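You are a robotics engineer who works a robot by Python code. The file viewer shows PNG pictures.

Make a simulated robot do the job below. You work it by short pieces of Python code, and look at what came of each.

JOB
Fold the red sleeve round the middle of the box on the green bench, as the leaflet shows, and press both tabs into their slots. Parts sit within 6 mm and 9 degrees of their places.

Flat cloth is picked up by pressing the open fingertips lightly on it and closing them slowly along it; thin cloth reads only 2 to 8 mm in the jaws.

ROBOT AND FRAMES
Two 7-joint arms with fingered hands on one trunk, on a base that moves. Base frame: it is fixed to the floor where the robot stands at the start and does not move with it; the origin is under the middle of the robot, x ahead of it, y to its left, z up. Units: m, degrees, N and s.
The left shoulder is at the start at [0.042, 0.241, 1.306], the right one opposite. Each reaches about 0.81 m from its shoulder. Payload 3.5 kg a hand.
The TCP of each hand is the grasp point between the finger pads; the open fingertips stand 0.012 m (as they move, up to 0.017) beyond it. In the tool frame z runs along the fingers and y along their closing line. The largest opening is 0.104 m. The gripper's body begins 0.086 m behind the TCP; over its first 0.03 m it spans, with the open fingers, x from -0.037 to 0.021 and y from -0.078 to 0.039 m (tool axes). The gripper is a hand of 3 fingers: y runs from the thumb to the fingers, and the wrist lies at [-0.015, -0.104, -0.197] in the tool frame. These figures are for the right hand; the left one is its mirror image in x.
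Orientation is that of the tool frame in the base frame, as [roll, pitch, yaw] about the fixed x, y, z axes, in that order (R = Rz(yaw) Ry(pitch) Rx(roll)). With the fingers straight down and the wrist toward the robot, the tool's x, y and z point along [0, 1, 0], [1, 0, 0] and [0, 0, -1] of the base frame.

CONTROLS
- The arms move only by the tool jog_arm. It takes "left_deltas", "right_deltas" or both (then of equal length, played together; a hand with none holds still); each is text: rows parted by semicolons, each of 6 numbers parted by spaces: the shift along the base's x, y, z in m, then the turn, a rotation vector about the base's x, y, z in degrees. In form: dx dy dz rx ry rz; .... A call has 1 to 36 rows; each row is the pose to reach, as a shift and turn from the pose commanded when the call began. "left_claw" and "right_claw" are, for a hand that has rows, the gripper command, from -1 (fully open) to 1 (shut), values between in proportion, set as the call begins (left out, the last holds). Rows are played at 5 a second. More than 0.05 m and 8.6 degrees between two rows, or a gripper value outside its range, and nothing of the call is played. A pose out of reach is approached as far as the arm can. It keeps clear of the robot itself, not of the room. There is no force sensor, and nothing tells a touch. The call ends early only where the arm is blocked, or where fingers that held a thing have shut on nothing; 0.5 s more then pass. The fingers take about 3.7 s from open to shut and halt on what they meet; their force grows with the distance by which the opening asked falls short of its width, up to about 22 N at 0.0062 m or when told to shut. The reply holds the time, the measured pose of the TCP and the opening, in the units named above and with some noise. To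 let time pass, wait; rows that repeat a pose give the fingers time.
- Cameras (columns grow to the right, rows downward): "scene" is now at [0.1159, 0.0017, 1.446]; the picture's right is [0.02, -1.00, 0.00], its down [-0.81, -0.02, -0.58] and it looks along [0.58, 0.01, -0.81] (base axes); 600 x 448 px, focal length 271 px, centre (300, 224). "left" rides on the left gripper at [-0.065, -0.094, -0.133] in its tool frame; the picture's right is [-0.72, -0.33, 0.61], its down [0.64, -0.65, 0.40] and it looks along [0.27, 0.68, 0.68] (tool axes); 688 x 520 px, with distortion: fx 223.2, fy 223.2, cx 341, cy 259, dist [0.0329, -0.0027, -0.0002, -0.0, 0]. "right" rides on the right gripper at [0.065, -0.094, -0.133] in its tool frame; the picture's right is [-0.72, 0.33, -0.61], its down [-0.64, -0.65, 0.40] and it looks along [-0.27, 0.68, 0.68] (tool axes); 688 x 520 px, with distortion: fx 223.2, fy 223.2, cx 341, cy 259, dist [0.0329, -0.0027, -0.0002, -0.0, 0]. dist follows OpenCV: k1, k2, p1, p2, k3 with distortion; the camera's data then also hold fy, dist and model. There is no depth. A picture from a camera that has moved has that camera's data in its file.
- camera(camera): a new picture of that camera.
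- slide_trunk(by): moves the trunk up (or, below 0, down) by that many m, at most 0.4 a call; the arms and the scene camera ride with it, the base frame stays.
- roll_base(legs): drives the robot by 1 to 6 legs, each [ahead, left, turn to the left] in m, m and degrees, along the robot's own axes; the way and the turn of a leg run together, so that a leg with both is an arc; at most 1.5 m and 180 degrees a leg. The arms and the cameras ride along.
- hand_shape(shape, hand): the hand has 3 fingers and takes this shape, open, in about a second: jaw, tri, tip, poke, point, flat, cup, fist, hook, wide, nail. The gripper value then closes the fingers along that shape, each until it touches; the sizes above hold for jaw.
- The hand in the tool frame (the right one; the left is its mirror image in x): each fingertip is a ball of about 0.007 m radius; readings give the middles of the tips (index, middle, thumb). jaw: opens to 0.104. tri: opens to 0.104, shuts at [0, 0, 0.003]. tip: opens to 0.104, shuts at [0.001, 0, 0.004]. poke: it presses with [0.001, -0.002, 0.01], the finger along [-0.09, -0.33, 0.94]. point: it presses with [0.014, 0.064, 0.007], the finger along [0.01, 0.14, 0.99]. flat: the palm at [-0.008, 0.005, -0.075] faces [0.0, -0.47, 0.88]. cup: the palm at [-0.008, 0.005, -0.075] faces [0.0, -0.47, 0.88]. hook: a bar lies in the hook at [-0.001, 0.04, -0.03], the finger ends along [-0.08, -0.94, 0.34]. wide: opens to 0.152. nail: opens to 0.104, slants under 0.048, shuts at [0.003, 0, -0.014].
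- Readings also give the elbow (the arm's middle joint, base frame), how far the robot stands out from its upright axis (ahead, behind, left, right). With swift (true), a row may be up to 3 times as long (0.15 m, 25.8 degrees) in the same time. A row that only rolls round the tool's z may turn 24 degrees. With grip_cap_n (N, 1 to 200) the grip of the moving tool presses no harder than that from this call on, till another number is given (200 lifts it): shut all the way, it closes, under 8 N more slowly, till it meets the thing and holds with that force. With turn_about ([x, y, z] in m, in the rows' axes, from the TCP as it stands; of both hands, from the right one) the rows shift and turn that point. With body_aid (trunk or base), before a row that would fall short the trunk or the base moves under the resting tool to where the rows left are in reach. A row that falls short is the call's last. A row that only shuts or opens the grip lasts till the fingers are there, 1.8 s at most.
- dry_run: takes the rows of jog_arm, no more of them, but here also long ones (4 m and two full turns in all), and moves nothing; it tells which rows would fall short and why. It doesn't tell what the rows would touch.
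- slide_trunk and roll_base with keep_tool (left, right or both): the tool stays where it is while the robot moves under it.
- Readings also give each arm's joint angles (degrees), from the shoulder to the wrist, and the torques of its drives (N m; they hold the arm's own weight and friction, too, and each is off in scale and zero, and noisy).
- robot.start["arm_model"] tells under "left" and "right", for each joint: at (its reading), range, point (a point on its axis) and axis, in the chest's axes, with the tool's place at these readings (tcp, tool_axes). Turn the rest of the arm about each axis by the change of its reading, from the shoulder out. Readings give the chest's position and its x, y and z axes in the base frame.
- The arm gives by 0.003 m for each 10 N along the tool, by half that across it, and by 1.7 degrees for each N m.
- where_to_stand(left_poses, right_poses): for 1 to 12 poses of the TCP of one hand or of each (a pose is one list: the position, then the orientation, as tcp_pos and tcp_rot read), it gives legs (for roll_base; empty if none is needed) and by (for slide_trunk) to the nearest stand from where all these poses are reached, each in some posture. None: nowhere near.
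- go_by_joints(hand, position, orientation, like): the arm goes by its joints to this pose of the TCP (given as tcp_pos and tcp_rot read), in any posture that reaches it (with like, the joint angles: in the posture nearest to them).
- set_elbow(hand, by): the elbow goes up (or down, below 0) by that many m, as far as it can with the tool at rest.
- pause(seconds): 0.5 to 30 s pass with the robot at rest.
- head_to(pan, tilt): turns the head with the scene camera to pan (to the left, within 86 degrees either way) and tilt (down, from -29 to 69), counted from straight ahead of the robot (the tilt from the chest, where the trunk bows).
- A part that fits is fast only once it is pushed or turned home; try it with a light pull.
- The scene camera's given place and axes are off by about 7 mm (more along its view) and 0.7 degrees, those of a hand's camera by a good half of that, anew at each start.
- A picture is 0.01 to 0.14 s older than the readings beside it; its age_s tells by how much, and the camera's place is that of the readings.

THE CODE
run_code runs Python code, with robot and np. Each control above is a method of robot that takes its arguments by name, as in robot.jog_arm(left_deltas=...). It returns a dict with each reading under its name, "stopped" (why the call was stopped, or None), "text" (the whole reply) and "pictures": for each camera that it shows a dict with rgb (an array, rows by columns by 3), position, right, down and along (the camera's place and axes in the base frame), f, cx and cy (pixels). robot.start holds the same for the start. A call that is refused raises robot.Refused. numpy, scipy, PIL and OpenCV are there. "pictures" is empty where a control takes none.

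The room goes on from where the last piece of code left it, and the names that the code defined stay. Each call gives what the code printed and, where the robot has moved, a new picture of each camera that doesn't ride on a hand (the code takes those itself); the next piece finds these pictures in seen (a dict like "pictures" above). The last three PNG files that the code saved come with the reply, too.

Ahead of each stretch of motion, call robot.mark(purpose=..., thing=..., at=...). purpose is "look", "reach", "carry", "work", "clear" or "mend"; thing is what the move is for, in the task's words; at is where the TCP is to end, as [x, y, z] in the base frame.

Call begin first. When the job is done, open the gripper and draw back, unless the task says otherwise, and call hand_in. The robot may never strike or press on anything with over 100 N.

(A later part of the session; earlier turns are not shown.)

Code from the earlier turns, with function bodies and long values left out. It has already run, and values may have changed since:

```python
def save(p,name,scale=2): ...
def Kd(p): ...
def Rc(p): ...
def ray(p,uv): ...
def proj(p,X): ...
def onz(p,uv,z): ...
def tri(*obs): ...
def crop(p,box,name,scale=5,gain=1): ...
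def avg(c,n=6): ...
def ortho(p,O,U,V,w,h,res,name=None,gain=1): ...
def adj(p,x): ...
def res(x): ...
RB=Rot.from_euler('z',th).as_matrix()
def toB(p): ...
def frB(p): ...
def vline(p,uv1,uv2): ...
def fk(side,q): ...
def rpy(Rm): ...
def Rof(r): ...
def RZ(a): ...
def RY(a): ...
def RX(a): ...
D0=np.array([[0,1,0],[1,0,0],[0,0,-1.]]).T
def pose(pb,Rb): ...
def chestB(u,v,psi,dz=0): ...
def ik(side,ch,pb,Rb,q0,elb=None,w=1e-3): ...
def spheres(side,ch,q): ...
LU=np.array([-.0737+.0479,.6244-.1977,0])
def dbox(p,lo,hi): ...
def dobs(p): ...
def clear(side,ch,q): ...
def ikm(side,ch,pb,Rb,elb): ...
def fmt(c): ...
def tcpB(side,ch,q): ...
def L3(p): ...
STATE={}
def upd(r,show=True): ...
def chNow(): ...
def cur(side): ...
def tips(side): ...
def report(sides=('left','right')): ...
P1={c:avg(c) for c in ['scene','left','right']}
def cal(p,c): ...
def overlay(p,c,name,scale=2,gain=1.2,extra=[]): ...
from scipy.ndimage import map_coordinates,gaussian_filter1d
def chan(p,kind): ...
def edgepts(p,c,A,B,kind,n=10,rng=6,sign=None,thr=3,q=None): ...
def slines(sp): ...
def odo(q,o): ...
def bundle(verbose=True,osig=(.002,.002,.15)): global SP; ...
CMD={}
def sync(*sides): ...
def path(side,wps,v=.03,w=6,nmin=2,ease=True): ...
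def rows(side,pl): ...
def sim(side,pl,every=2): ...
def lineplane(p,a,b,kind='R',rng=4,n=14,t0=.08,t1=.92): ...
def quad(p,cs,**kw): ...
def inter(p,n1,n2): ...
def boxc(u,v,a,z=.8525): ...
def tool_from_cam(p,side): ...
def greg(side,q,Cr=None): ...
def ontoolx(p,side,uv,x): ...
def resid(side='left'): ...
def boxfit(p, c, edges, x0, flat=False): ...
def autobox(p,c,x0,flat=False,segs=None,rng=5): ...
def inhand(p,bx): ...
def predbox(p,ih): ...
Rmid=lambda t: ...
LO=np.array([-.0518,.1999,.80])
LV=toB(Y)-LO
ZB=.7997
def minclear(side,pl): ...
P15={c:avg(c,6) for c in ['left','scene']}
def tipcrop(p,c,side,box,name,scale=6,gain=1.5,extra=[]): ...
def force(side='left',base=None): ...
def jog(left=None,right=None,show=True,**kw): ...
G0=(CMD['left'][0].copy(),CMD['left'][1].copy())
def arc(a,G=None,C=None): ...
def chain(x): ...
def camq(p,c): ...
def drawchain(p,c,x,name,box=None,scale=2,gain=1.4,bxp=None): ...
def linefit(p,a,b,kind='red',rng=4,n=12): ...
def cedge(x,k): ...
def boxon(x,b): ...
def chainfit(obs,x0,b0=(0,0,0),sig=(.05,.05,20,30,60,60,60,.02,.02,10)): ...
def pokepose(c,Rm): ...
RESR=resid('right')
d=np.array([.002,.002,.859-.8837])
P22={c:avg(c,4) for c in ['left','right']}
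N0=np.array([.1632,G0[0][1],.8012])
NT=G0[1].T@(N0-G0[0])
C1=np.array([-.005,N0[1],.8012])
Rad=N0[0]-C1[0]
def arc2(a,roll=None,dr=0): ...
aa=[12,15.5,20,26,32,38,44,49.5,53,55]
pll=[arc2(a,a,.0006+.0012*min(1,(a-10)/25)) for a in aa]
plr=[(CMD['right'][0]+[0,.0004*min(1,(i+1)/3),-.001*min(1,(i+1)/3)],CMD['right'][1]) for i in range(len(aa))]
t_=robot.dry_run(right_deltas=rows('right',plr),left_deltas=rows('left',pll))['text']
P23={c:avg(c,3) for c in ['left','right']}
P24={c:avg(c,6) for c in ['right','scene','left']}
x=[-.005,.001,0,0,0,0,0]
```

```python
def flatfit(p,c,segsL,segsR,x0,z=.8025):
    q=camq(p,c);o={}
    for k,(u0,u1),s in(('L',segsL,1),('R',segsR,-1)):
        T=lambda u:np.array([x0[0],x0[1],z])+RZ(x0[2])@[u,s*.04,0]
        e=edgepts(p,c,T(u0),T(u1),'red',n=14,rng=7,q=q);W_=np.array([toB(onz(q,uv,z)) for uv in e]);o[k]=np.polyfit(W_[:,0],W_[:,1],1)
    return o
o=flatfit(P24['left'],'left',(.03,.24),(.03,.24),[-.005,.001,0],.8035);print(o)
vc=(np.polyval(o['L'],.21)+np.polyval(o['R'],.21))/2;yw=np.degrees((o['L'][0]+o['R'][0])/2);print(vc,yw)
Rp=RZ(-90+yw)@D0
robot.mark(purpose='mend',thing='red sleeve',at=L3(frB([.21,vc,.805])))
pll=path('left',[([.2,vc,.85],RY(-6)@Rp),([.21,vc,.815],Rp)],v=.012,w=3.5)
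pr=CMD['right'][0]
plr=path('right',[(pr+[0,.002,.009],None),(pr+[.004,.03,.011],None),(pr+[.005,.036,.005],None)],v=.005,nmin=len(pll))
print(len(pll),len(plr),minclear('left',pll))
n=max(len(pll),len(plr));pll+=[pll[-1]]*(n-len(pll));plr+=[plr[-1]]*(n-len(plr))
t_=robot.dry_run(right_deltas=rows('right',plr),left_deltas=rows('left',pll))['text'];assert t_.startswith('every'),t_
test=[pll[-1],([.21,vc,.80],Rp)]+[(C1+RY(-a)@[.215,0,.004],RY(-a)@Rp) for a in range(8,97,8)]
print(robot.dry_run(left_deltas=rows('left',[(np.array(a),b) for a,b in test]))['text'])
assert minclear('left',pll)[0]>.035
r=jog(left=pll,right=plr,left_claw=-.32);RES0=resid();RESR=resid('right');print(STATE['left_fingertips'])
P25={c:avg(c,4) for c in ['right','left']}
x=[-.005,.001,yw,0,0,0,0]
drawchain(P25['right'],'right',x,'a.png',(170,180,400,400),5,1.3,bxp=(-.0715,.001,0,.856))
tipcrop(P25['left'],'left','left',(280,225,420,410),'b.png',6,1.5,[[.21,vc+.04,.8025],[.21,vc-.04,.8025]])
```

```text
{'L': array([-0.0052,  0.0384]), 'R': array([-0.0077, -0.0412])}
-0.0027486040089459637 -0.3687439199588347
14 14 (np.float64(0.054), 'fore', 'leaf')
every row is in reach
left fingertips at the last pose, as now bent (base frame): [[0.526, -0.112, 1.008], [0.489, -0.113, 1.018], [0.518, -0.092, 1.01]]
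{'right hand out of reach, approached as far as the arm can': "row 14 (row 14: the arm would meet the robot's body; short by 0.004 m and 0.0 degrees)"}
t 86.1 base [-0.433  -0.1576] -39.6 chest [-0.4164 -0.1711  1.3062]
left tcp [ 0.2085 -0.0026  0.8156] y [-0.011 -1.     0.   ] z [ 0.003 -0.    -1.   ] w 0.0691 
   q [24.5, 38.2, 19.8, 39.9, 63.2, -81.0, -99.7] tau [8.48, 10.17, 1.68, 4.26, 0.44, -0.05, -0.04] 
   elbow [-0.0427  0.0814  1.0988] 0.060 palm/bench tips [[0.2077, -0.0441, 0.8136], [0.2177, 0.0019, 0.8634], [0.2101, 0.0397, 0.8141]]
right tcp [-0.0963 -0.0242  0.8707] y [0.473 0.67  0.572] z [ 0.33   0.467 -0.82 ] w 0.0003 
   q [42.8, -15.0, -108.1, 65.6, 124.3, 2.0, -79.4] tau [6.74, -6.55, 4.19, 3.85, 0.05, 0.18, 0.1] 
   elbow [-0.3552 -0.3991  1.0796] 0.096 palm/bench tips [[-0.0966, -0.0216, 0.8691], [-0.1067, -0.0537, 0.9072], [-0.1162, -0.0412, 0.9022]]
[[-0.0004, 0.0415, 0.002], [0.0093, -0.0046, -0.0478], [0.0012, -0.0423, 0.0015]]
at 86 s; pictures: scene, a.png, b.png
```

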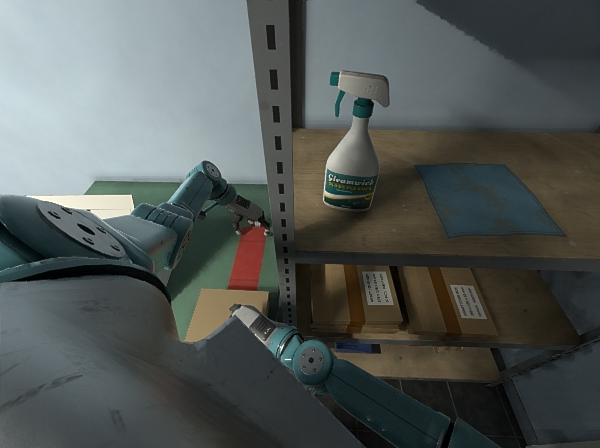

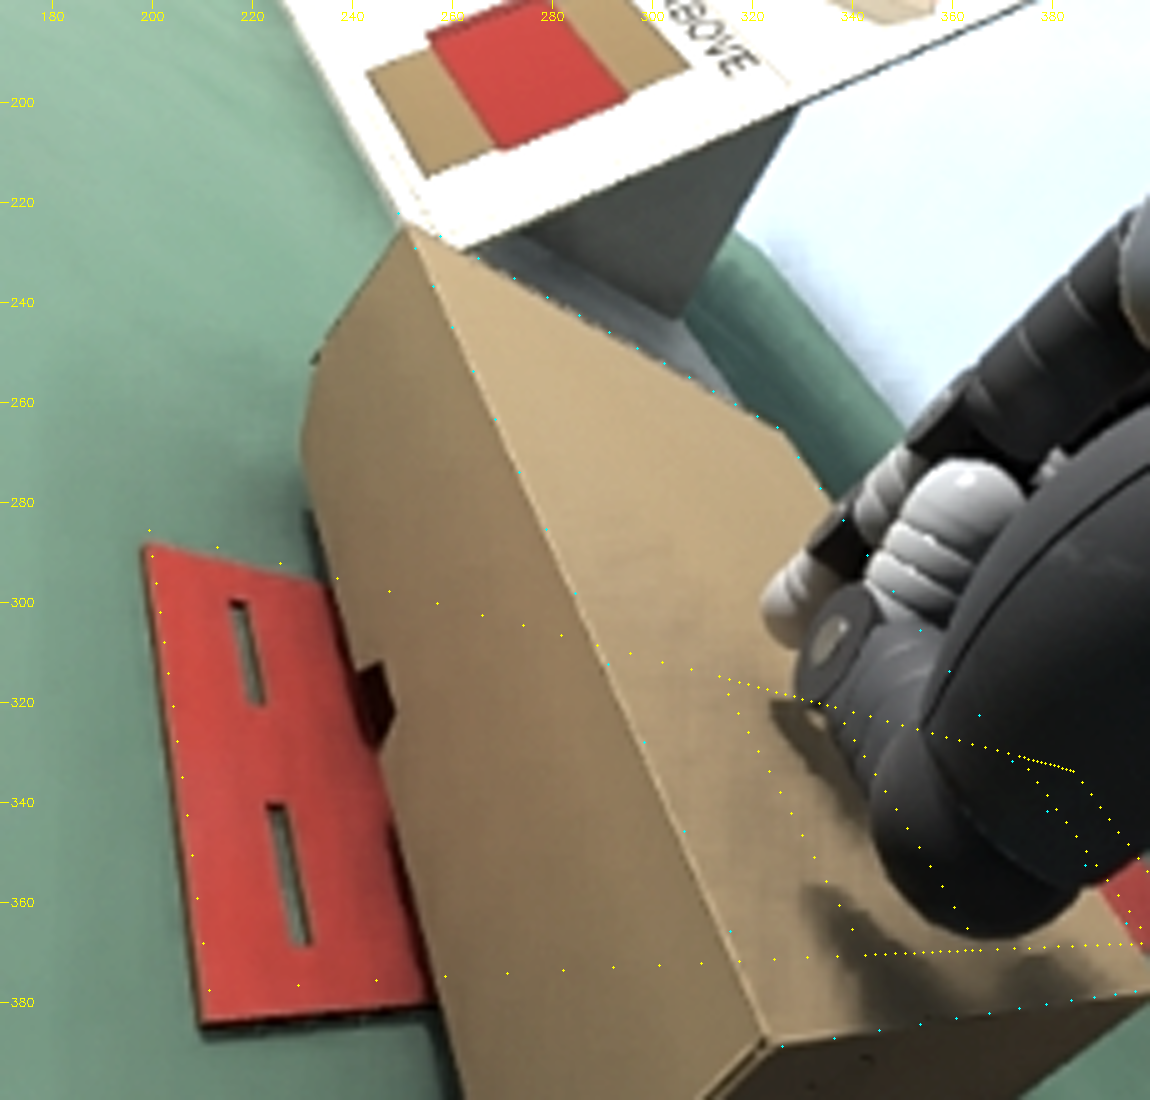

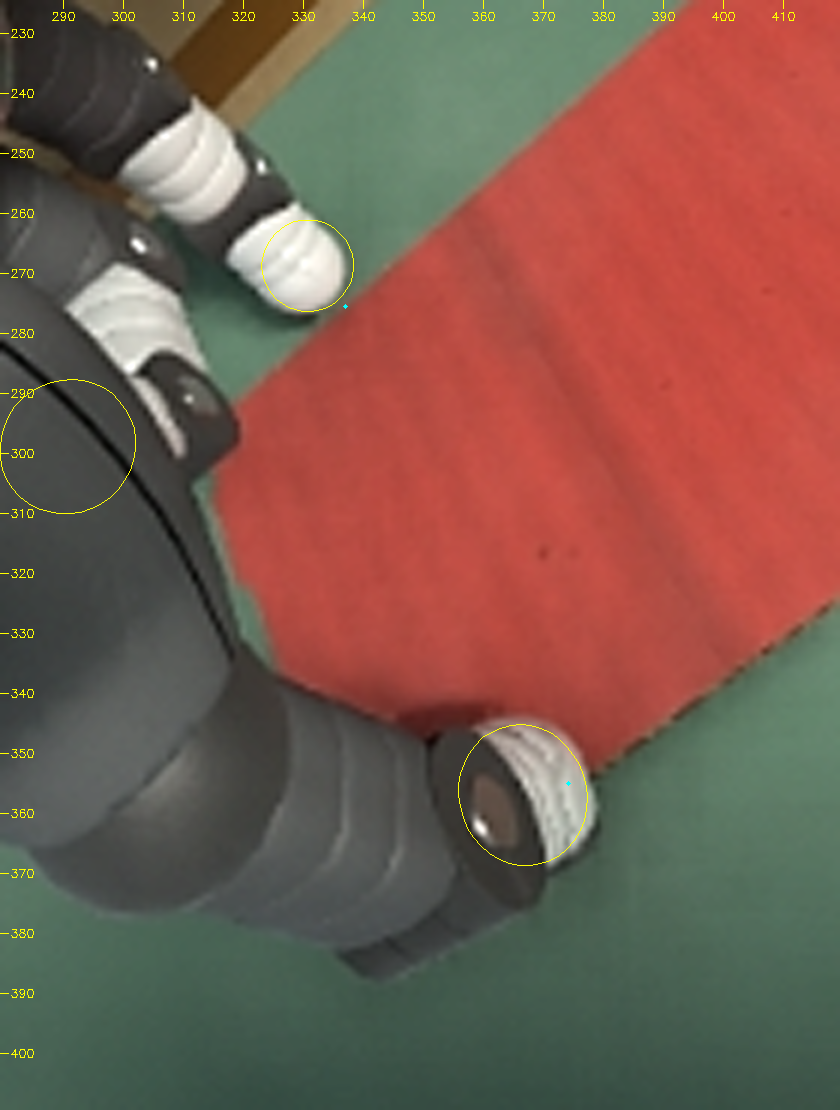

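```python
def cmdtips(side):
    r=robot.dry_run(**{side+'_deltas':'0 0 0 0 0 0'});k=[k for k in r if 'fingertips at' in k][0];return toB(r[k]),r['text'][:80]
print(cmdtips('right'),tips('right'),CMD['right'][0]);print(cmdtips('left'),tips('left'),CMD['left'][0])
t0,_=cmdtips('right');CMD['right']=(cur('right')[0]+(t0-tips('right')).mean(0),CMD['right'][1]);print(CMD['right'][0])
PK=np.array([.0025,.0003,.0025])
for c_ in([-.097,-.022,.855],[-.102,-.028,.855]):
  for yaw,tl in[(55,35),(55,39),(47,39),(40,38),(62,39)]:
    pl=path('right',[pokepose(c_,RZ(yaw)@RY(-tl)@D0)],v=.004,w=2)
    print(c_,yaw,tl,robot.dry_run(right_deltas=rows('right',pl))['text'][:130].split('\n')[0])
```

```text
(array([[-0.0951, -0.0208,  0.868 ],
       [-0.1059, -0.0541,  0.906 ],
       [-0.1155, -0.0422,  0.901 ]]), 'every row is in reach\nright fingertips at the last pose, as now bent (base frame') [[-0.0966 -0.0216  0.8691]
 [-0.1067 -0.0537  0.9072]
 [-0.1162 -0.0412  0.9022]] [-0.0954 -0.021   0.8673]
(array([[ 0.2096, -0.0439,  0.812 ],
       [ 0.2181,  0.0008,  0.861 ],
       [ 0.2102,  0.0386,  0.813 ]]), 'every row is in reach\nleft fingertips at the last pose, as now bent (base frame)') [[ 0.2077 -0.0441  0.8136]
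 [ 0.2177  0.0019  0.8634]
 [ 0.2101  0.0397  0.8141]] [ 0.21   -0.0027  0.815 ]
[-0.0953 -0.0244  0.8696]
[-0.097, -0.022, 0.855] 55 35 right hand would fall short: row 4, 5, 6 (row 4: the arm would meet the robot's body; short by 0.003 m and 0.0 degrees; the last p
[-0.097, -0.022, 0.855] 55 39 right hand would fall short: row 4, 5, 6 (row 4: the arm would meet the robot's body; short by 0.005 m and 1.0 degrees; the last p
[-0.097, -0.022, 0.855] 47 39 right hand would fall short: row 5, 6, 7 (row 5: the arm would meet the robot's body; short by 0.006 m and 3.0 degrees; the last p
[-0.097, -0.022, 0.855] 40 38 right hand would fall short: row 6, 7, 8, 9, 10 (row 6: the arm would meet the robot's body; short by 0.004 m and 4.0 degrees; the
[-0.097, -0.022, 0.855] 62 39 right hand would fall short: row 4, 5, 6, 7 (row 4: the arm would meet the robot's body; short by 0.004 m and 2.0 degrees; the las
[-0.102, -0.028, 0.855] 55 35 every row is in reach
[-0.102, -0.028, 0.855] 55 39 every row is in reach
[-0.102, -0.028, 0.855] 47 39 every row is in reach
[-0.102, -0.028, 0.855] 40 38 right hand would fall short: row 9, 10 (row 9: the arm would meet the robot's body; short by 0.003 m and 3.0 degrees; the last pos
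[-0.102, -0.028, 0.855] 62 39 right hand would fall short: row 6, 7 (row 6: the arm would meet the robot's body; short by 0.004 m and 2.0 degrees; the last pose
at 86 s; pictures: scene
```

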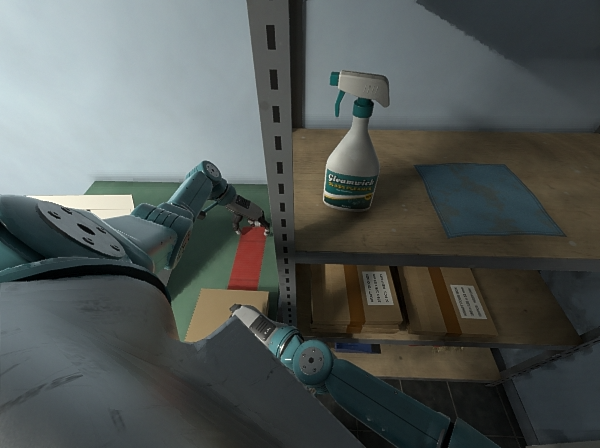

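```python
Rr=RZ(55)@RY(-36)@D0
plr=path('right',[pokepose([-.101,-.029,.866],Rr),pokepose([-.101,-.029,.8575],Rr)],v=.004,nmin=5,ease=False)
pll=path('left',[(CMD['left'][0]+[0,0,-.0095],None)],v=.004,nmin=len(plr),ease=False)
t_=robot.dry_run(right_deltas=rows('right',plr),left_deltas=rows('left',pll))['text'];assert t_.startswith('every'),t_
r=jog(left=pll,right=plr);print(force('left'),force('right',RESR),STATE['left_fingertips'])
P26={c:avg(c,3) for c in ['left']}
tipcrop(P26['left'],'left','left',(280,225,420,410),'b.png',6,1.5,[[.21,vc+.04,.8025],[.21,vc-.04,.8025]])
```

```text
t 88.2 base [-0.4331 -0.1577] -39.6 chest [-0.4199 -0.1727  1.3057]
left tcp [ 0.2118 -0.0042  0.8097] y [-0.007 -1.    -0.007] z [ 0.005  0.007 -1.   ] w 0.0688 
   q [27.0, 38.3, 18.7, 35.6, 62.5, -79.8, -101.6] tau [5.7, 6.28, 0.07, 1.49, -0.22, 0.31, -0.14] 
   elbow [-0.031   0.0738  1.1061] 0.054 palm/bench tips [[0.2109, -0.0454, 0.8078], [0.2209, 0.0, 0.8576], [0.2111, 0.0389, 0.8093]]
right tcp [-0.1012 -0.0314  0.8602] y [0.466 0.656 0.593] z [ 0.342  0.485 -0.805] w 0.0003 
   q [45.9, -15.1, -114.6, 64.9, 83.1, 8.1, -32.2] tau [6.14, -4.79, 2.03, 1.07, -0.06, -0.21, 0.0] 
   elbow [-0.3514 -0.4063  1.0875] 0.085 palm/bench tips [[-0.1013, -0.029, 0.8578], [-0.1122, -0.0616, 0.8958], [-0.1215, -0.0491, 0.891]]
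[-0.3  1.9 11.3] [-4.1 -4.8  9.9] [[-0.0007, 0.0412, 0.0016], [0.0093, -0.0046, -0.0478], [-0.0011, -0.0431, 0.0007]]
at 88 s; pictures: scene, b.png
```

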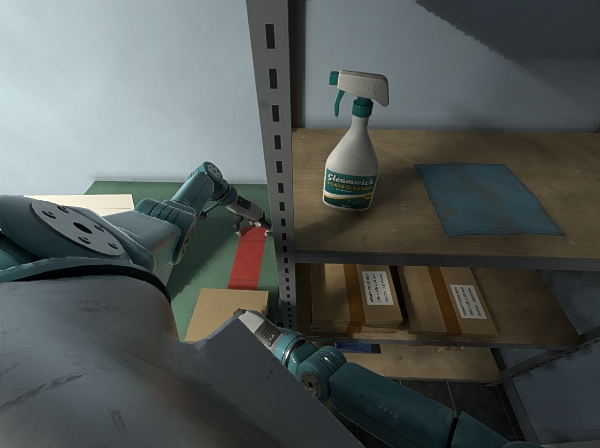

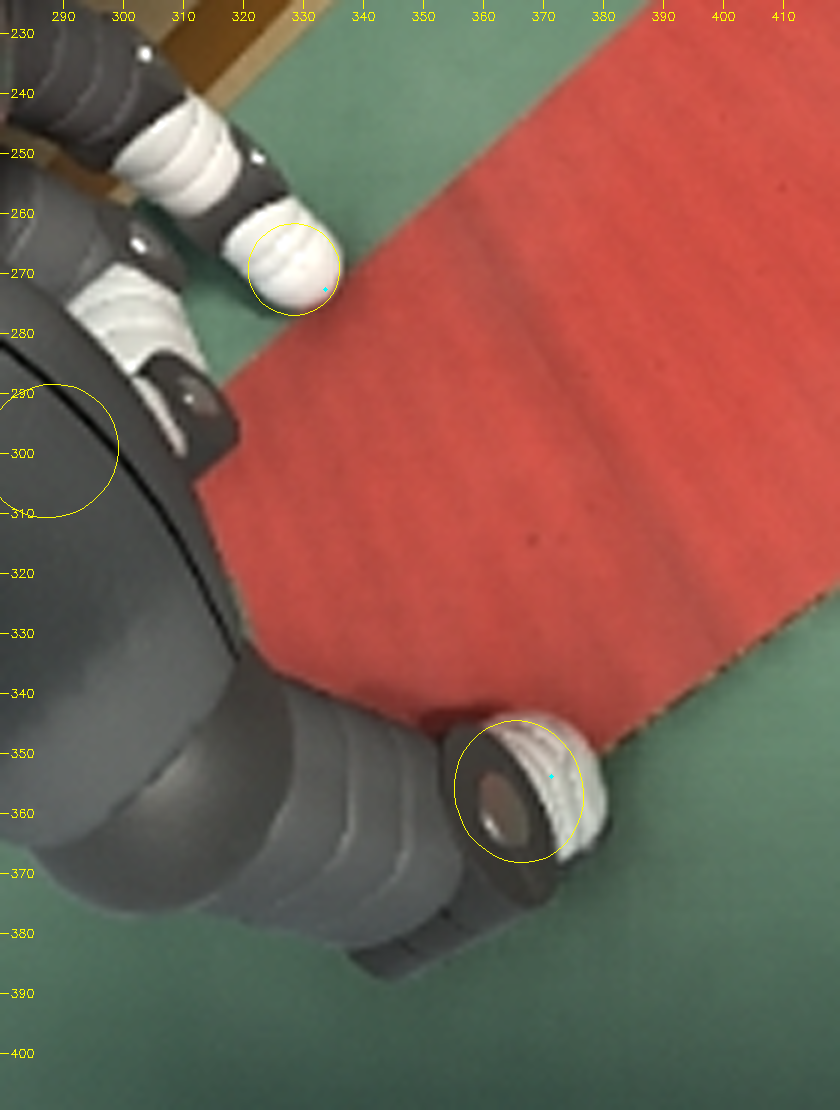

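```python
pl=[(CMD['left'][0]+[0,0,-.0025],CMD['left'][1])]*3
r=jog(left=pl,left_claw=1,grip_cap_n=14);print(force(),STATE['left_fingertips'])
P27={c:avg(c,6) for c in ['left','scene']}
print(tool_from_cam(P27['left'],'left')[0],CMD['left'][0])
ex=[[.21,vc+.04,.8025],[.21,vc-.04,.8025]]
tipcrop(P27['left'],'left','left',(280,225,420,410),'b.png',6,1.5,ex);tipcrop(P27['scene'],'scene','left',(210,200,290,270),'a.png',10,1.8,ex)
```

```text
t 89.3 base [-0.4331 -0.1577] -39.6 chest [-0.4194 -0.1726  1.3056]
left tcp [ 0.2115 -0.0043  0.8056] y [-0.012 -1.    -0.005] z [ 0.002  0.005 -1.   ] w 0.0621 
   q [27.8, 38.2, 18.4, 33.9, 62.4, -79.3, -102.7] tau [4.81, 8.58, 0.21, 2.08, -0.39, -0.08, 0.02] 
   elbow [-0.0332  0.0733  1.1061] 0.050 palm/bench tips [[0.2115, -0.0442, 0.8096], [0.2203, -0.0009, 0.8567], [0.2121, 0.0345, 0.8096]]
[ 1.7 -1.3  6.8] [[0.0005, 0.0399, -0.0042], [0.0089, -0.0037, -0.0511], [0.0001, -0.0388, -0.0038]]
[ 0.2119 -0.0039  0.8068] [ 0.21   -0.0027  0.803 ]
at 89 s; pictures: scene, b.png, a.png
```

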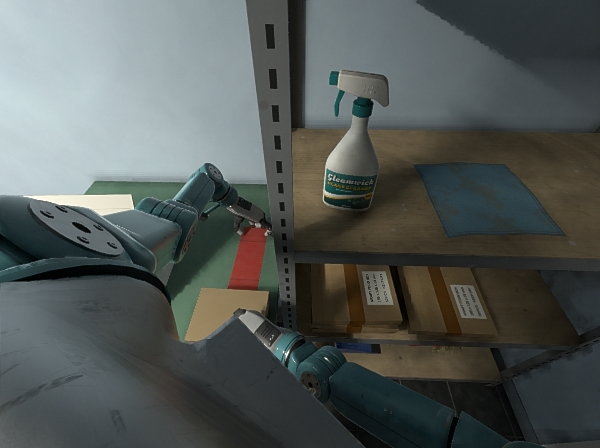

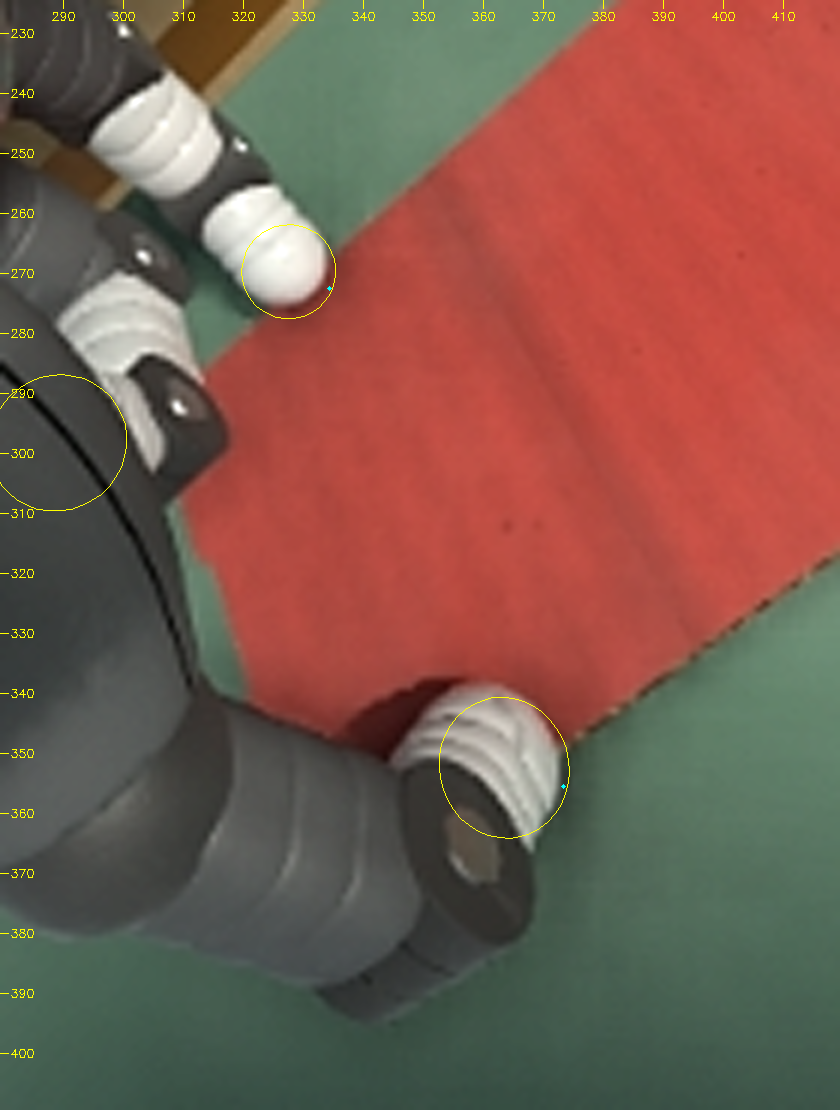

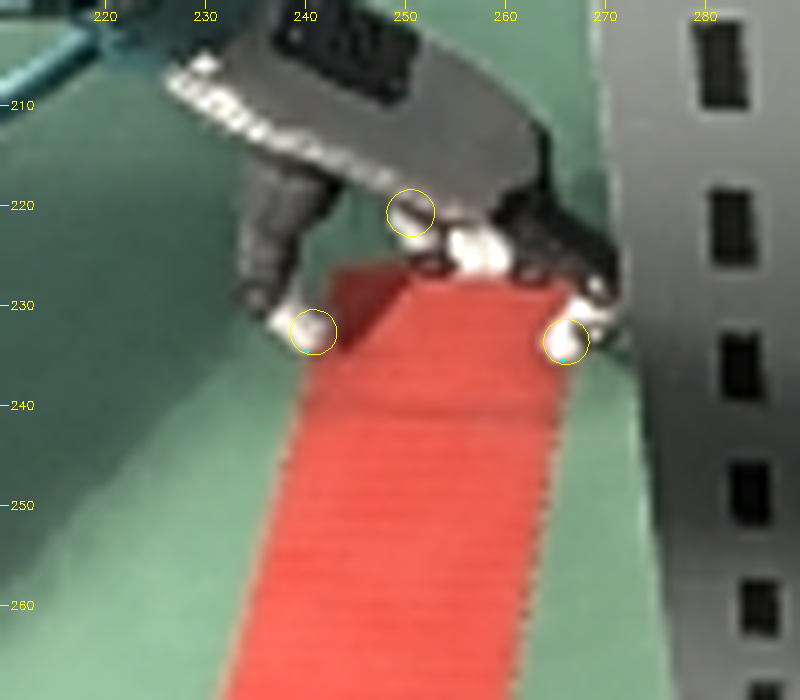

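```python
Gp,GR=CMD['left'][0]+[.0005,-.0003,.0028],CMD['left'][1]
N0=np.array([Gp[0],Gp[1],.8005]);NT=GR.T@(N0-Gp)
Yw=RZ(-.5);Rad=.2158;C1=N0-Yw@[Rad,0,0]
def arc3(a,roll=None,dr=None):
    if roll is None: roll=a+min(.15*a,5)
    if dr is None: dr=min(.0035,.0055*np.radians(a)**2)+.0002
    Rm=Yw@RY(-roll)@Yw.T@GR
    return (C1+Yw@RY(-a)@[Rad-dr,0,0]-Rm@NT,Rm)
robot.mark(purpose='work',thing='red sleeve',at=L3(frB(arc3(100,90)[0])))
aa=[0,1,2.5,4.5,7,10,13,16,19,22,25,27.5,29.3,30]
r=jog(left=[arc3(a) for a in aa]);print(force('left'),force('right',RESR),STATE['left_fingertips'])
P28={c:avg(c,2) for c in ['left','right']}
x=[-.005,-.001,-.5,0,19,14,2]
drawchain(P28['left'],'left',x,'b.png',bxp=(-.0715,.0,-.4,.856));drawchain(P28['right'],'right',x,'a.png',gain=1,bxp=(-.0715,.0,-.4,.856))
```

```text
STOPPED stopped in row 14 (left hand): the held thing left the tool; the commanded pose is now the measured one
{'stopped in row 14 (left hand)': 'the held thing left the tool; the commanded pose is now the measured one'}
t 92.8 base [-0.433  -0.1576] -39.6 chest [-0.417  -0.1713  1.3056]
left tcp [ 0.1765 -0.0031  0.9096] y [-0.006 -1.    -0.001] z [ 0.564 -0.002 -0.826] w 0.0366 
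   q [-11.8, 24.6, 38.6, 102.3, 62.7, -67.1, -94.1] tau [3.02, 8.09, 2.94, 4.62, 0.42, 0.41, -0.06] 
   elbow [-0.1948  0.1408  1.0405] 0.061 wrist/leaf tips [[0.1664, -0.0257, 0.9196], [0.1574, 0.0005, 0.9531], [0.167, 0.0215, 0.921]]
[ 0.4 -0.1 -0.4] [-2.8 -3.5  5.6] [[-0.0025, 0.0226, -0.0139], [0.0087, -0.0035, -0.0467], [-0.0015, -0.0246, -0.0148]]
at 94 s; pictures: scene, b.png, a.png
```

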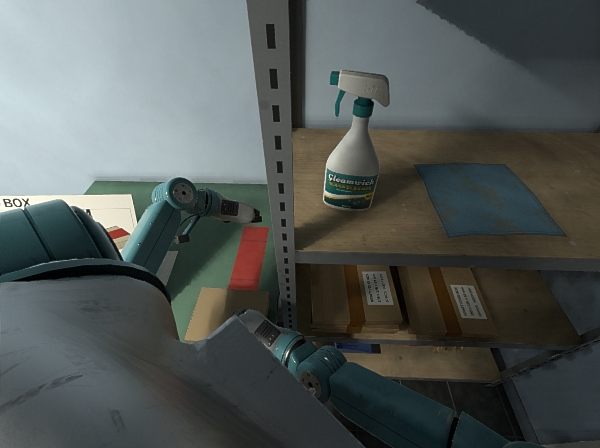

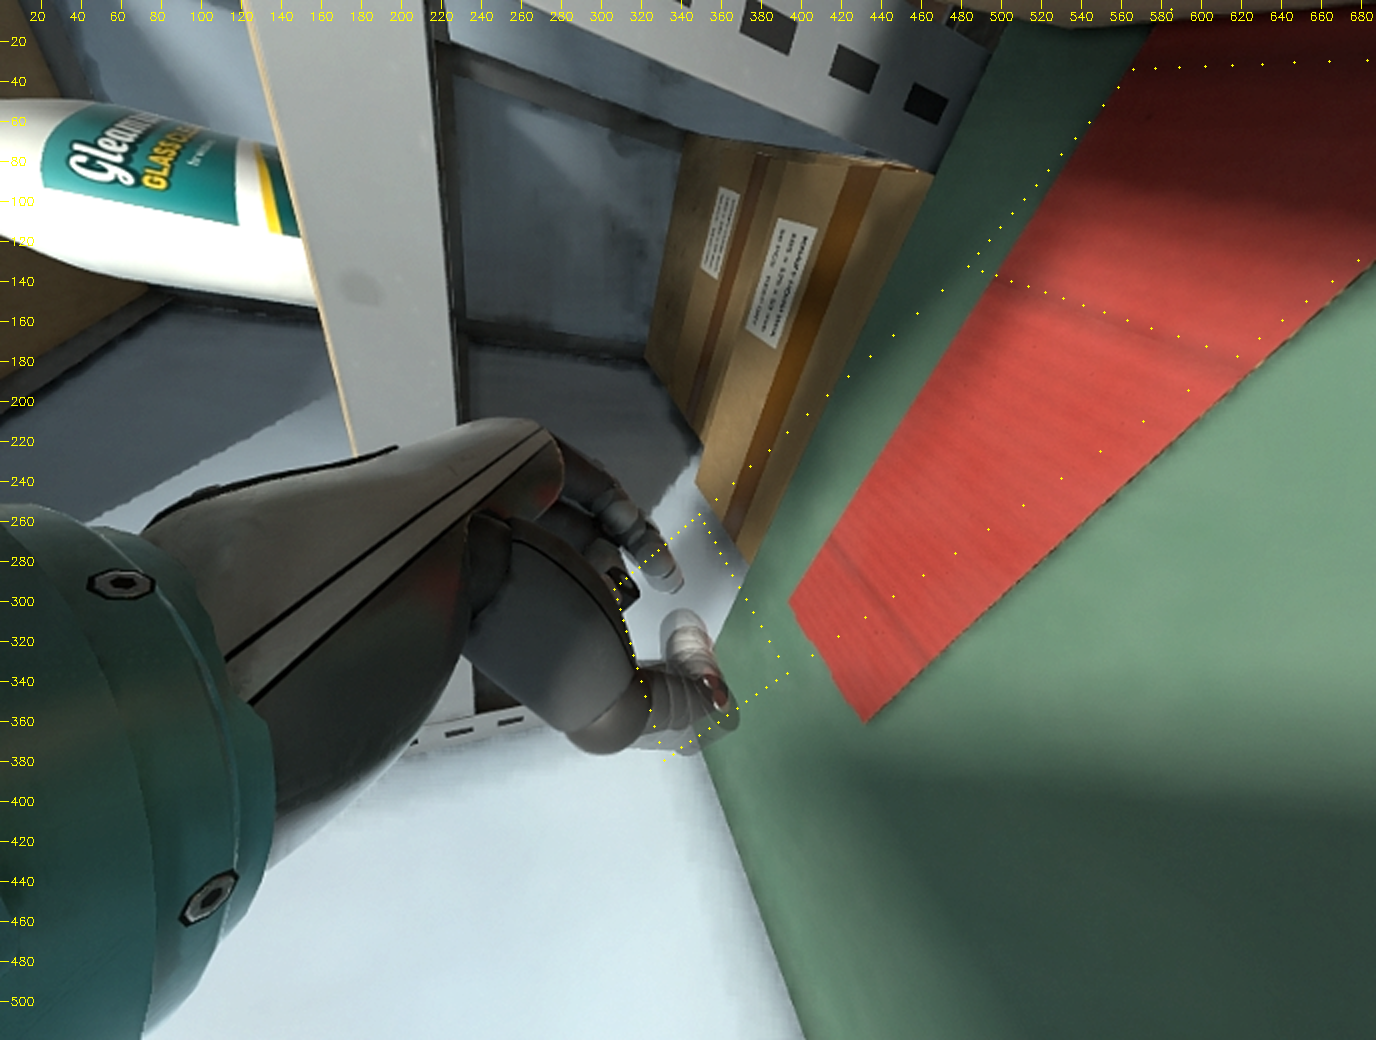

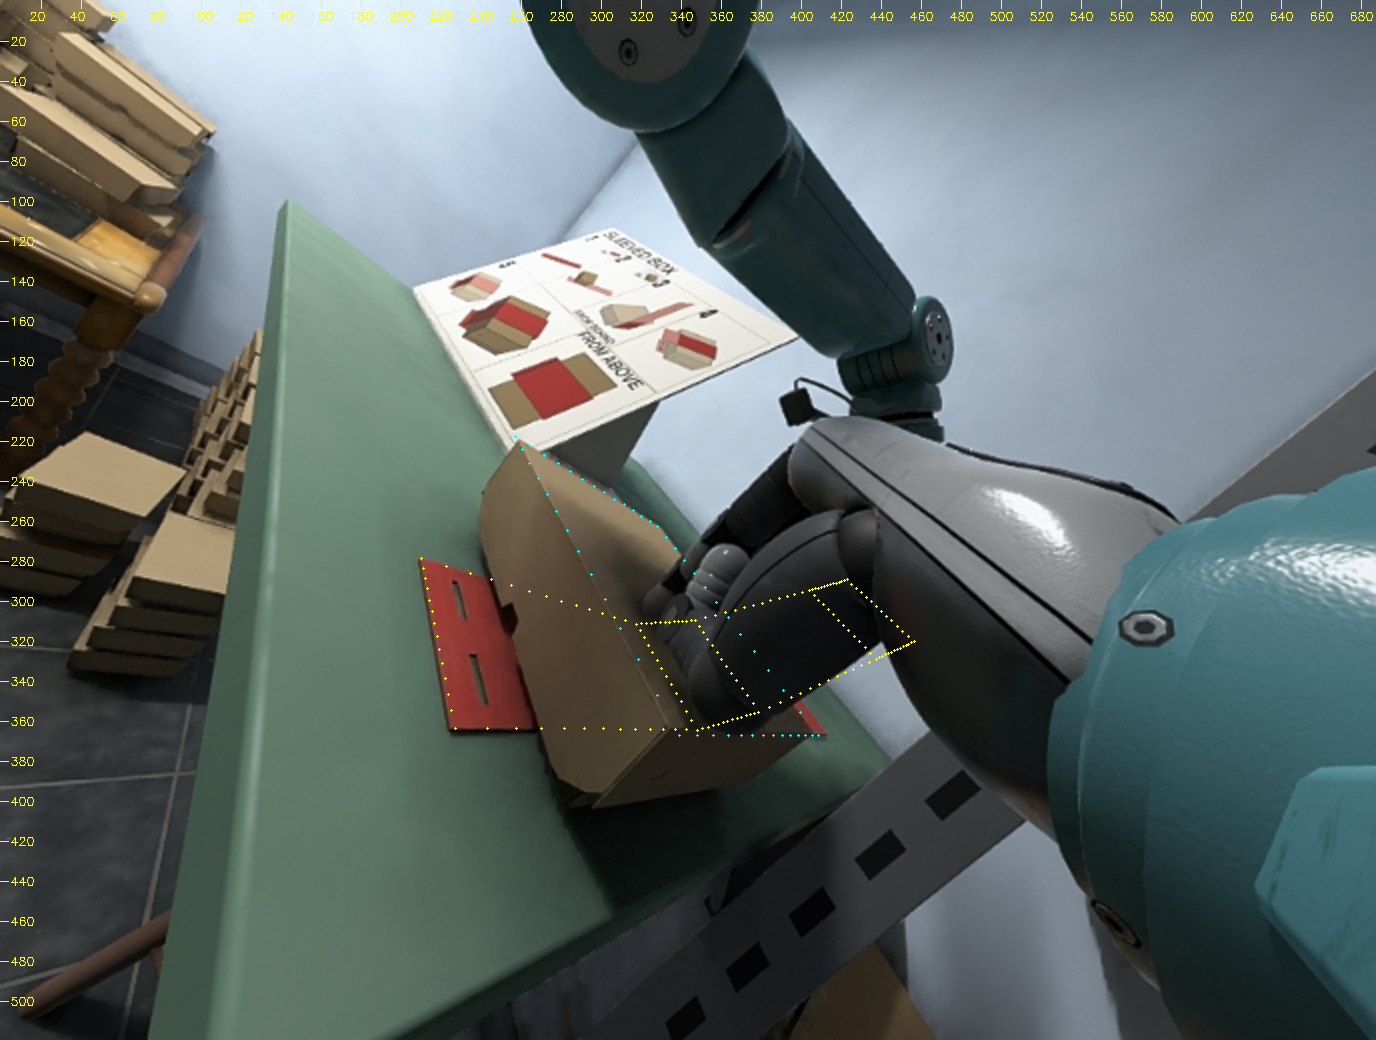

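```python
def onv(q,uv,v):
    o=toB(q['position']);d=RB.T@ray(q,uv);return o+d*(v-o[1])/d[1]
def line3(p1,c1,a1,b1,p2,c2,a2,b2):
    A=[];b=[]
    for p_,c_,a_,b_ in((p1,c1,a1,b1),(p2,c2,a2,b2)):
        q=camq(p_,c_);n=RB.T@np.cross(ray(q,a_),ray(q,b_));A.append(n);b.append(n@toB(q['position']))
    A=np.array(A);return np.linalg.solve(A[:,1:],np.array(b)-A[:,0]*.13)
print('rail top',line3(P28['left'],'left',(121,0),(161,214),P1['left'],'left',(335,250),(461,230)))
print('rail bottom',line3(P28['left'],'left',(218,25),(228,210),P1['left'],'left',(330,265),(472,249)))
P29={c:avg(c,4) for c in ['left','scene']}
q=camq(P29['left'],'left')
print('bench edge',[toB(onz(q,uv,.80)) for uv in[(466,87),(420,170),(375,275),(352,335)]])
print('post',[onv(q,uv,-.11) for uv in[(216,20),(465,86),(440,10),(495,26)]])
o=flatfit(P29['left'],'left',(.03,.24),(.03,.24),[-.005,-.001,-.5],.8035);print(o)
```

```text
rail top [-0.1071  1.036 ]
rail bottom [-0.1085  0.9893]
bench edge [array([ 0.0241, -0.0989,  0.8   ]), array([ 0.0967, -0.1079,  0.8   ]), array([ 0.2503, -0.1024,  0.8   ]), array([ 0.3926, -0.0913,  0.8   ])]
post [array([ 0.0368, -0.11  ,  0.9879]), array([ 0.0225, -0.11  ,  0.7912]), array([-0.0087, -0.11  ,  0.8441]), array([-0.0149, -0.11  ,  0.7898])]
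{'L': array([-0.0219,  0.0385]), 'R': array([-0.0262, -0.0413])}
at 94 s; pictures: none, as the robot has not moved
```

```python
for p_,c_ in((P29['left'],'left'),(P15['left'],'left')):
    q=camq(p_,c_);o_=[]
    for u in np.arange(.07,.25,.03):
        vs=np.arange(-.08,-.12,-.0003);uv=proj(q,frB([[u,v,.80] for v in vs]));pr=map_coordinates(chan(p_,'red'),[uv[:,1],uv[:,0]],order=1)
        o_.append(round(vs[np.argmax(pr>(pr[0]+pr.max())/2)],4))
    print(o_)
def dobs(p):
    d=p-LO;a=np.clip(d@LU/(LU@LU),0,1);b=np.clip(d@LV/(LV@LV),0,1)
    return {'leaf':np.linalg.norm(d-a*LU-b*LV),'board':dbox(p,[-.012,-1.2,.987],[.47,-.107,1.038]),'post':dbox(p,[-.015,-.15,0],[.035,-.107,2]),'wall':.46-p[0],'bench':dbox(p,[-.2,-.098,.77],[.47,.64,ZB])}
PV=np.array([-.072,.0003,0])
def about(pose_,a,dz=0): return (PV+RZ(a)@(pose_[0]-PV)+[0,0,dz],RZ(a)@pose_[1])
Rp=RZ(-91.4)@D0;g=(np.array([.165,-.0052,.806]),Rp)
pl=path('left',[([.165,-.005,.85],RY(-6)@Rp),g],v=.02)+[about(g,-a,.004) for a in(4,8,12,16)]
HK=np.array([0.002,.04,-.012])
def hookpose(c,Rm): return (np.array(c)-Rm@HK,Rm)
Rk=RZ(-95)@D0
pl+=[hookpose([.17,-.12,.85],Rk),hookpose([.19,-.14,.82],Rk),hookpose([.19,-.14,.788],Rk),hookpose([.195,-.11,.788],Rk),hookpose([.195,-.11,.83],Rk),hookpose([.21,-.06,.85],Rk)]
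pl+=[hookpose(np.array([-.005,-.025,.801])+RY(-a)@[.22,0,-.01],Rk) for a in range(20,101,10)]
pl+=[hookpose(np.array([-.005,-.025,.858])+RY(-a)@[.16,0,-.01],Rk) for a in range(115,181,13)]
sim('left',pl,2)
```

```text
[np.float64(-0.0974), np.float64(-0.0971), np.float64(-0.0971), np.float64(-0.0965), np.float64(-0.0965), np.float64(-0.0962)]
[np.float64(-0.098), np.float64(-0.0977), np.float64(-0.0974), np.float64(-0.0974), np.float64(-0.0971), np.float64(-0.0974)]
  0 [ 0.175 -0.003  0.907] [-11.  25.  38. 102.  63. -69. -93.] 0.0 [-0.191  0.142  1.043] 0.055 palm/board
  2 [ 0.169 -0.004  0.889] [ -8.  29.  35.  95.  64. -75. -88.] 0.0 [-0.165  0.143  1.05 ] 0.057 palm/board
  4 [ 0.165 -0.005  0.862] [ -1.  33.  30.  82.  66. -80. -86.] 0.0 [-0.132  0.135  1.059] 0.054 fore/leaf
  6 [ 0.165 -0.005  0.829] [  6.  35.  25.  68.  67. -82. -89.] 0.0 [-0.104  0.119  1.065] 0.053 fore/leaf
  8 [ 0.165 -0.005  0.806] [ 10.  35.  23.  58.  67. -81. -93.] 0.0 [-0.089  0.107  1.069] 0.051 palm/bench
  10 [ 0.162 -0.038  0.81 ] [ 15.  34.  17.  58.  66. -84. -95.] 0.0 [-0.077  0.09   1.07 ] 0.055 palm/bench
  12 [ 0.154 -0.07   0.81 ] [ 19.  33.  12.  57.  64. -86. -98.] 0.0 [-0.068  0.072  1.071] 0.055 palm/bench
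  14 [ 0.191 -0.1    0.808] [ 26.  31.  12.  49.  61. -78. -91.] 0.0 [-0.051  0.045  1.078] 0.041 w7/board
  16 [ 0.196 -0.07   0.776] [  32.   33.   12.   31.   62.  -74. -104.] 0.0 [-0.03   0.038  1.097] 0.021 palm/bench
  18 [ 0.211 -0.02   0.838] [ 26.  39.  15.  44.  65. -84. -97.] 0.0 [-0.036  0.081  1.103] 0.070 palm/board
  20 [0.192 0.015 0.89 ] [ 13.  43.  23.  63.  71. -92. -89.] 0.0 [-0.063  0.126  1.099] 0.041 fore/leaf
  22 [0.146 0.015 0.951] [  0.  42.  33.  87.  75. -99. -74.] 0.0 [-0.101  0.158  1.091] 0.051 fore/leaf
  24 [0.081 0.015 0.992] [ -10.   38.   44.  108.   79. -105.  -64.] 0.0 [-0.145  0.177  1.08 ] 0.076 palm/board
  26 [0.006 0.015 1.009] [ -19.   30.   52.  125.   83. -108.  -57.] 0.0 [-0.203  0.183  1.066] 0.072 palm/post
  28 [-0.062  0.015  0.995] [ -28.   18.   56.  137.   82. -109.  -60.] 0.0 [-0.277  0.176  1.059] 0.081 palm/post
  30 [-0.122  0.015  0.954] [ -37.    4.   54.  142.   75. -104.  -72.] 0.0 [-0.362  0.15   1.067] 0.115 palm/post
  32 [-0.157  0.015  0.892] [-42.  -7.  48. 136.  66. -97. -87.] 0.0 [-0.413  0.119  1.079] 0.137 palm/bench
  33 [-0.164  0.015  0.856] [-42.  -9.  45. 130.  62. -93. -93.] 0.0 [-0.418  0.109  1.078] 0.101 palm/bench
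every row is in reach
left fingertips at the last pose, as now bent (base frame): [[0.406, -0.14, 0.867], [0.416, -0.127, 0.901], [0.402, -0.12, 0.869]]
at 94 s; pictures: scene
```

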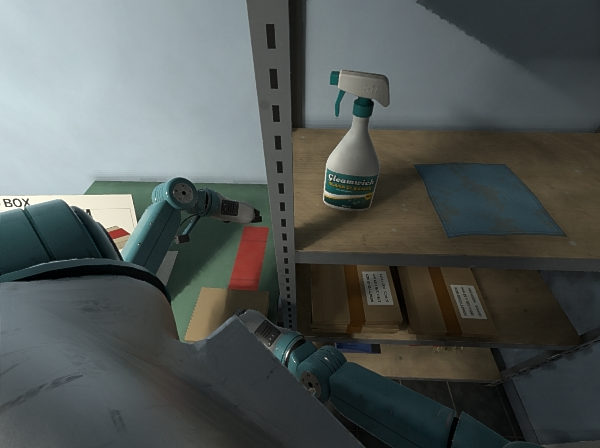

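```python
robot.mark(purpose='mend',thing='red sleeve',at=L3(frB([.154,-.07,.81])))
pll=path('left',[([.166,-.005,.845],RY(-5)@Rp),([.165,-.0052,.816],Rp)],v=.014,w=4)+[(np.array([.165,-.0052,z]),Rp) for z in(.8125,.8095,.807)]
plr=path('right',[(CMD['right'][0]+[-.003,-.006,.018],None)],v=.005);plr+=[plr[-1]]*(len(pll)-len(plr))
t_=robot.dry_run(right_deltas=rows('right',plr),left_deltas=rows('left',pll))['text'];assert t_.startswith('every'),t_
r=jog(left=pll,right=plr,left_claw=-.34);print(len(pll),force())
assert STATE['left_width']>.066 and not r['stopped']
r=jog(left=[(CMD['left'][0]+[0,0,-.003],Rp)]*3,left_claw=1,grip_cap_n=10);print(force(),STATE['left_fingertips'])
P30={c:avg(c,3) for c in ['left','right']}
x=[-.005,-.0013,-1.4,0,0,0,0]
tipcrop(P30['left'],'left','left',(280,225,420,410),'b.png',5,1.5);drawchain(P30['right'],'right',x,'a.png',(170,200,420,420),4,1.3,bxp=(-.0725,.0003,-1.4,.856))
```

```text
t 97.5 base [-0.4331 -0.1576] -39.6 chest [-0.4185 -0.1712  1.3047]
left tcp [ 0.1662 -0.0049  0.8105] y [-0.023 -1.    -0.003] z [ 0.004  0.003 -1.   ] w 0.07 
   q [10.4, 35.5, 22.4, 58.8, 66.8, -81.6, -91.9] tau [3.91, 7.69, 1.28, 2.71, -0.39, 0.65, -0.2] 
   elbow [-0.0872  0.1082  1.0686] 0.055 palm/bench tips [[0.1654, -0.047, 0.8085], [0.1748, -0.0017, 0.8572], [0.167, 0.0382, 0.8092]]
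right tcp [-0.1031 -0.0359  0.8785] y [0.466 0.656 0.593] z [ 0.342  0.485 -0.805] w 0.0003 
   q [34.6, -9.4, -95.4, 71.1, 72.0, -7.6, -40.7] tau [5.22, -6.75, 3.88, 4.92, 0.07, 0.57, 0.15] 
   elbow [-0.3892 -0.4064  1.0518] 0.080 palm/post tips [[-0.1045, -0.0323, 0.8766], [-0.1141, -0.0662, 0.9141], [-0.1234, -0.0536, 0.9093]]
15 [-2.   0.9  9.8]
t 98.5 base [-0.4331 -0.1577] -39.6 chest [-0.4178 -0.1712  1.3055]
left tcp [ 0.1666 -0.0067  0.8055] y [-0.023 -1.    -0.005] z [ 0.004  0.005 -1.   ] w 0.0625 
   q [10.8, 35.3, 22.1, 57.8, 66.5, -81.0, -92.5] tau [3.58, 9.43, 1.34, 2.5, -0.29, -0.06, -0.05] 
   elbow [-0.0906  0.1066  1.0678] 0.051 palm/bench tips [[0.1654, -0.0467, 0.8089], [0.1745, -0.0044, 0.8568], [0.1675, 0.0338, 0.8107]]
[ 1.1 -1.7  5.2] [[-0.0003, 0.04, -0.0036], [0.008, -0.0028, -0.0513], [0.0, -0.0405, -0.005]]
at 99 s; pictures: scene, b.png, a.png
```

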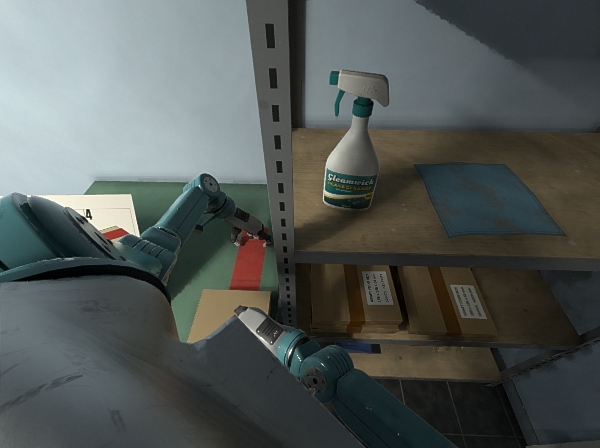

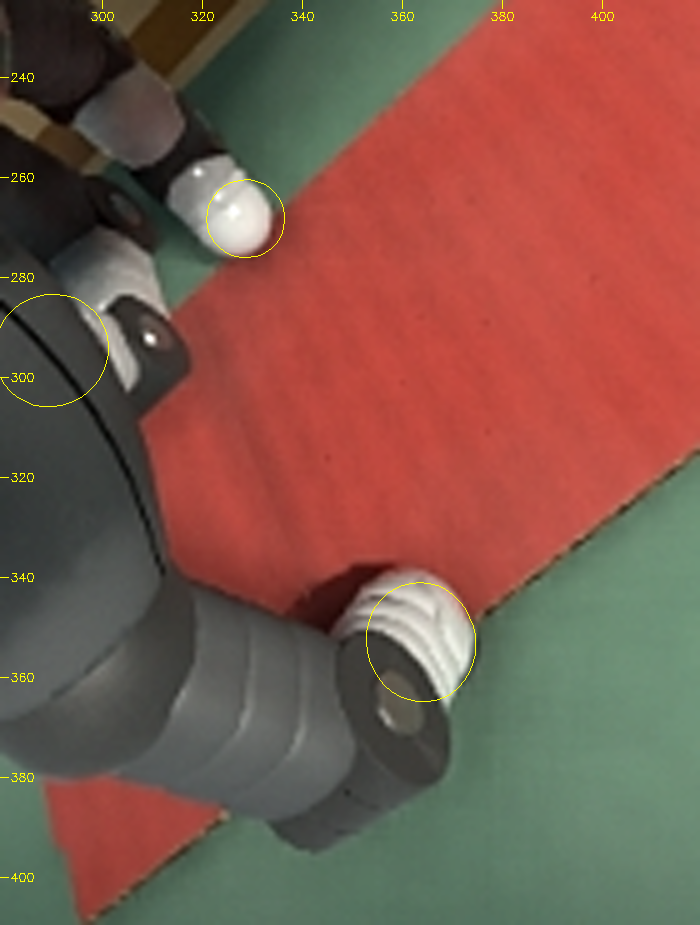

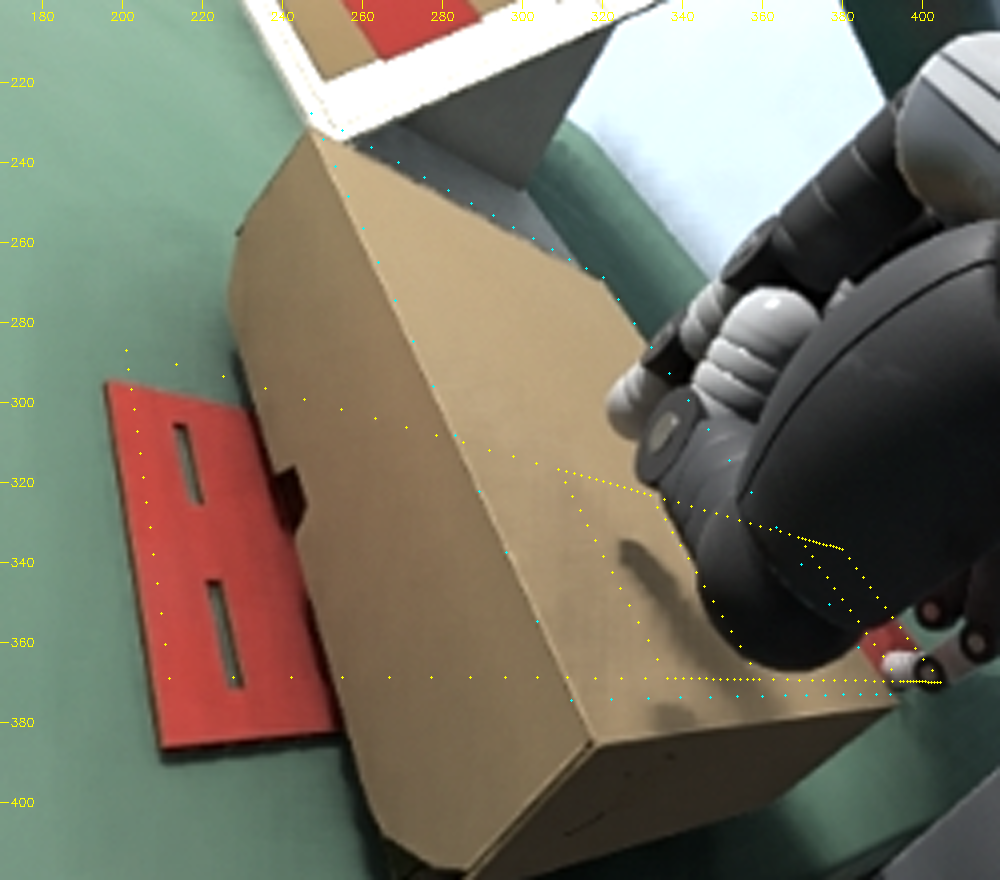

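```python
def rfit(p,sl,bxp,zs=.8025,zb=.8555):
    # right-camera picks: sleeve near-left, near-right top corners; box NL, NR top corners (+ further ones)
    q=camq(p,'right');s=np.array([toB(onz(q,uv,zs)) for uv in sl]);b=np.array([toB(onz(q,uv,zb)) for uv in bxp])
    ys=np.degrees(np.arctan2(-(s[0]-s[1])[0],(s[0]-s[1])[1]));yb=np.degrees(np.arctan2(-(b[0]-b[1])[0],(b[0]-b[1])[1]))
    ms=s[:2].mean(0);mb=b[:2].mean(0)
    print('sleeve end mid',ms[:2],'w',round(np.linalg.norm(s[0]-s[1]),4),'yaw',round(ys,1),'| box front mid',mb[:2],'w',round(np.linalg.norm(b[0]-b[1]),4),'yaw',round(yb,1),'| rel',(RZ(-ys)@(mb-ms))[:2],'(ideal 0.0185, 0)')
rfit(P30['right'],[(196,294.7),(210,386.3)],[(246.5,231.7),(318,385.5)])
rfit(P25['right'],[(198.3,288.3),(209.8,383.7)],[(250.5,224.3),(323,388)])
x=[-.005,-.0045,-.5,0,0,0,0]
drawchain(P30['left'],'left',x,'b.png',bxp=(-.0725,-.004,-.5,.856));drawchain(avg('scene',3),'scene',x,'a.png',(170,210,300,350),7,1.6,bxp=(-.0725,-.004,-.5,.856))
```

```text
sleeve end mid [-0.1585 -0.0101] w 0.0794 yaw 0.5 | box front mid [-0.1364 -0.0063] w 0.1622 yaw 0.3 | rel [0.0221 0.0036] (ideal 0.0185, 0)
sleeve end mid [-0.1557 -0.0026] w 0.0793 yaw -0.5 | box front mid [-0.1345  0.0002] w 0.1628 yaw -0.9 | rel [0.0212 0.0031] (ideal 0.0185, 0)
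at 99 s; pictures: b.png, a.png
```

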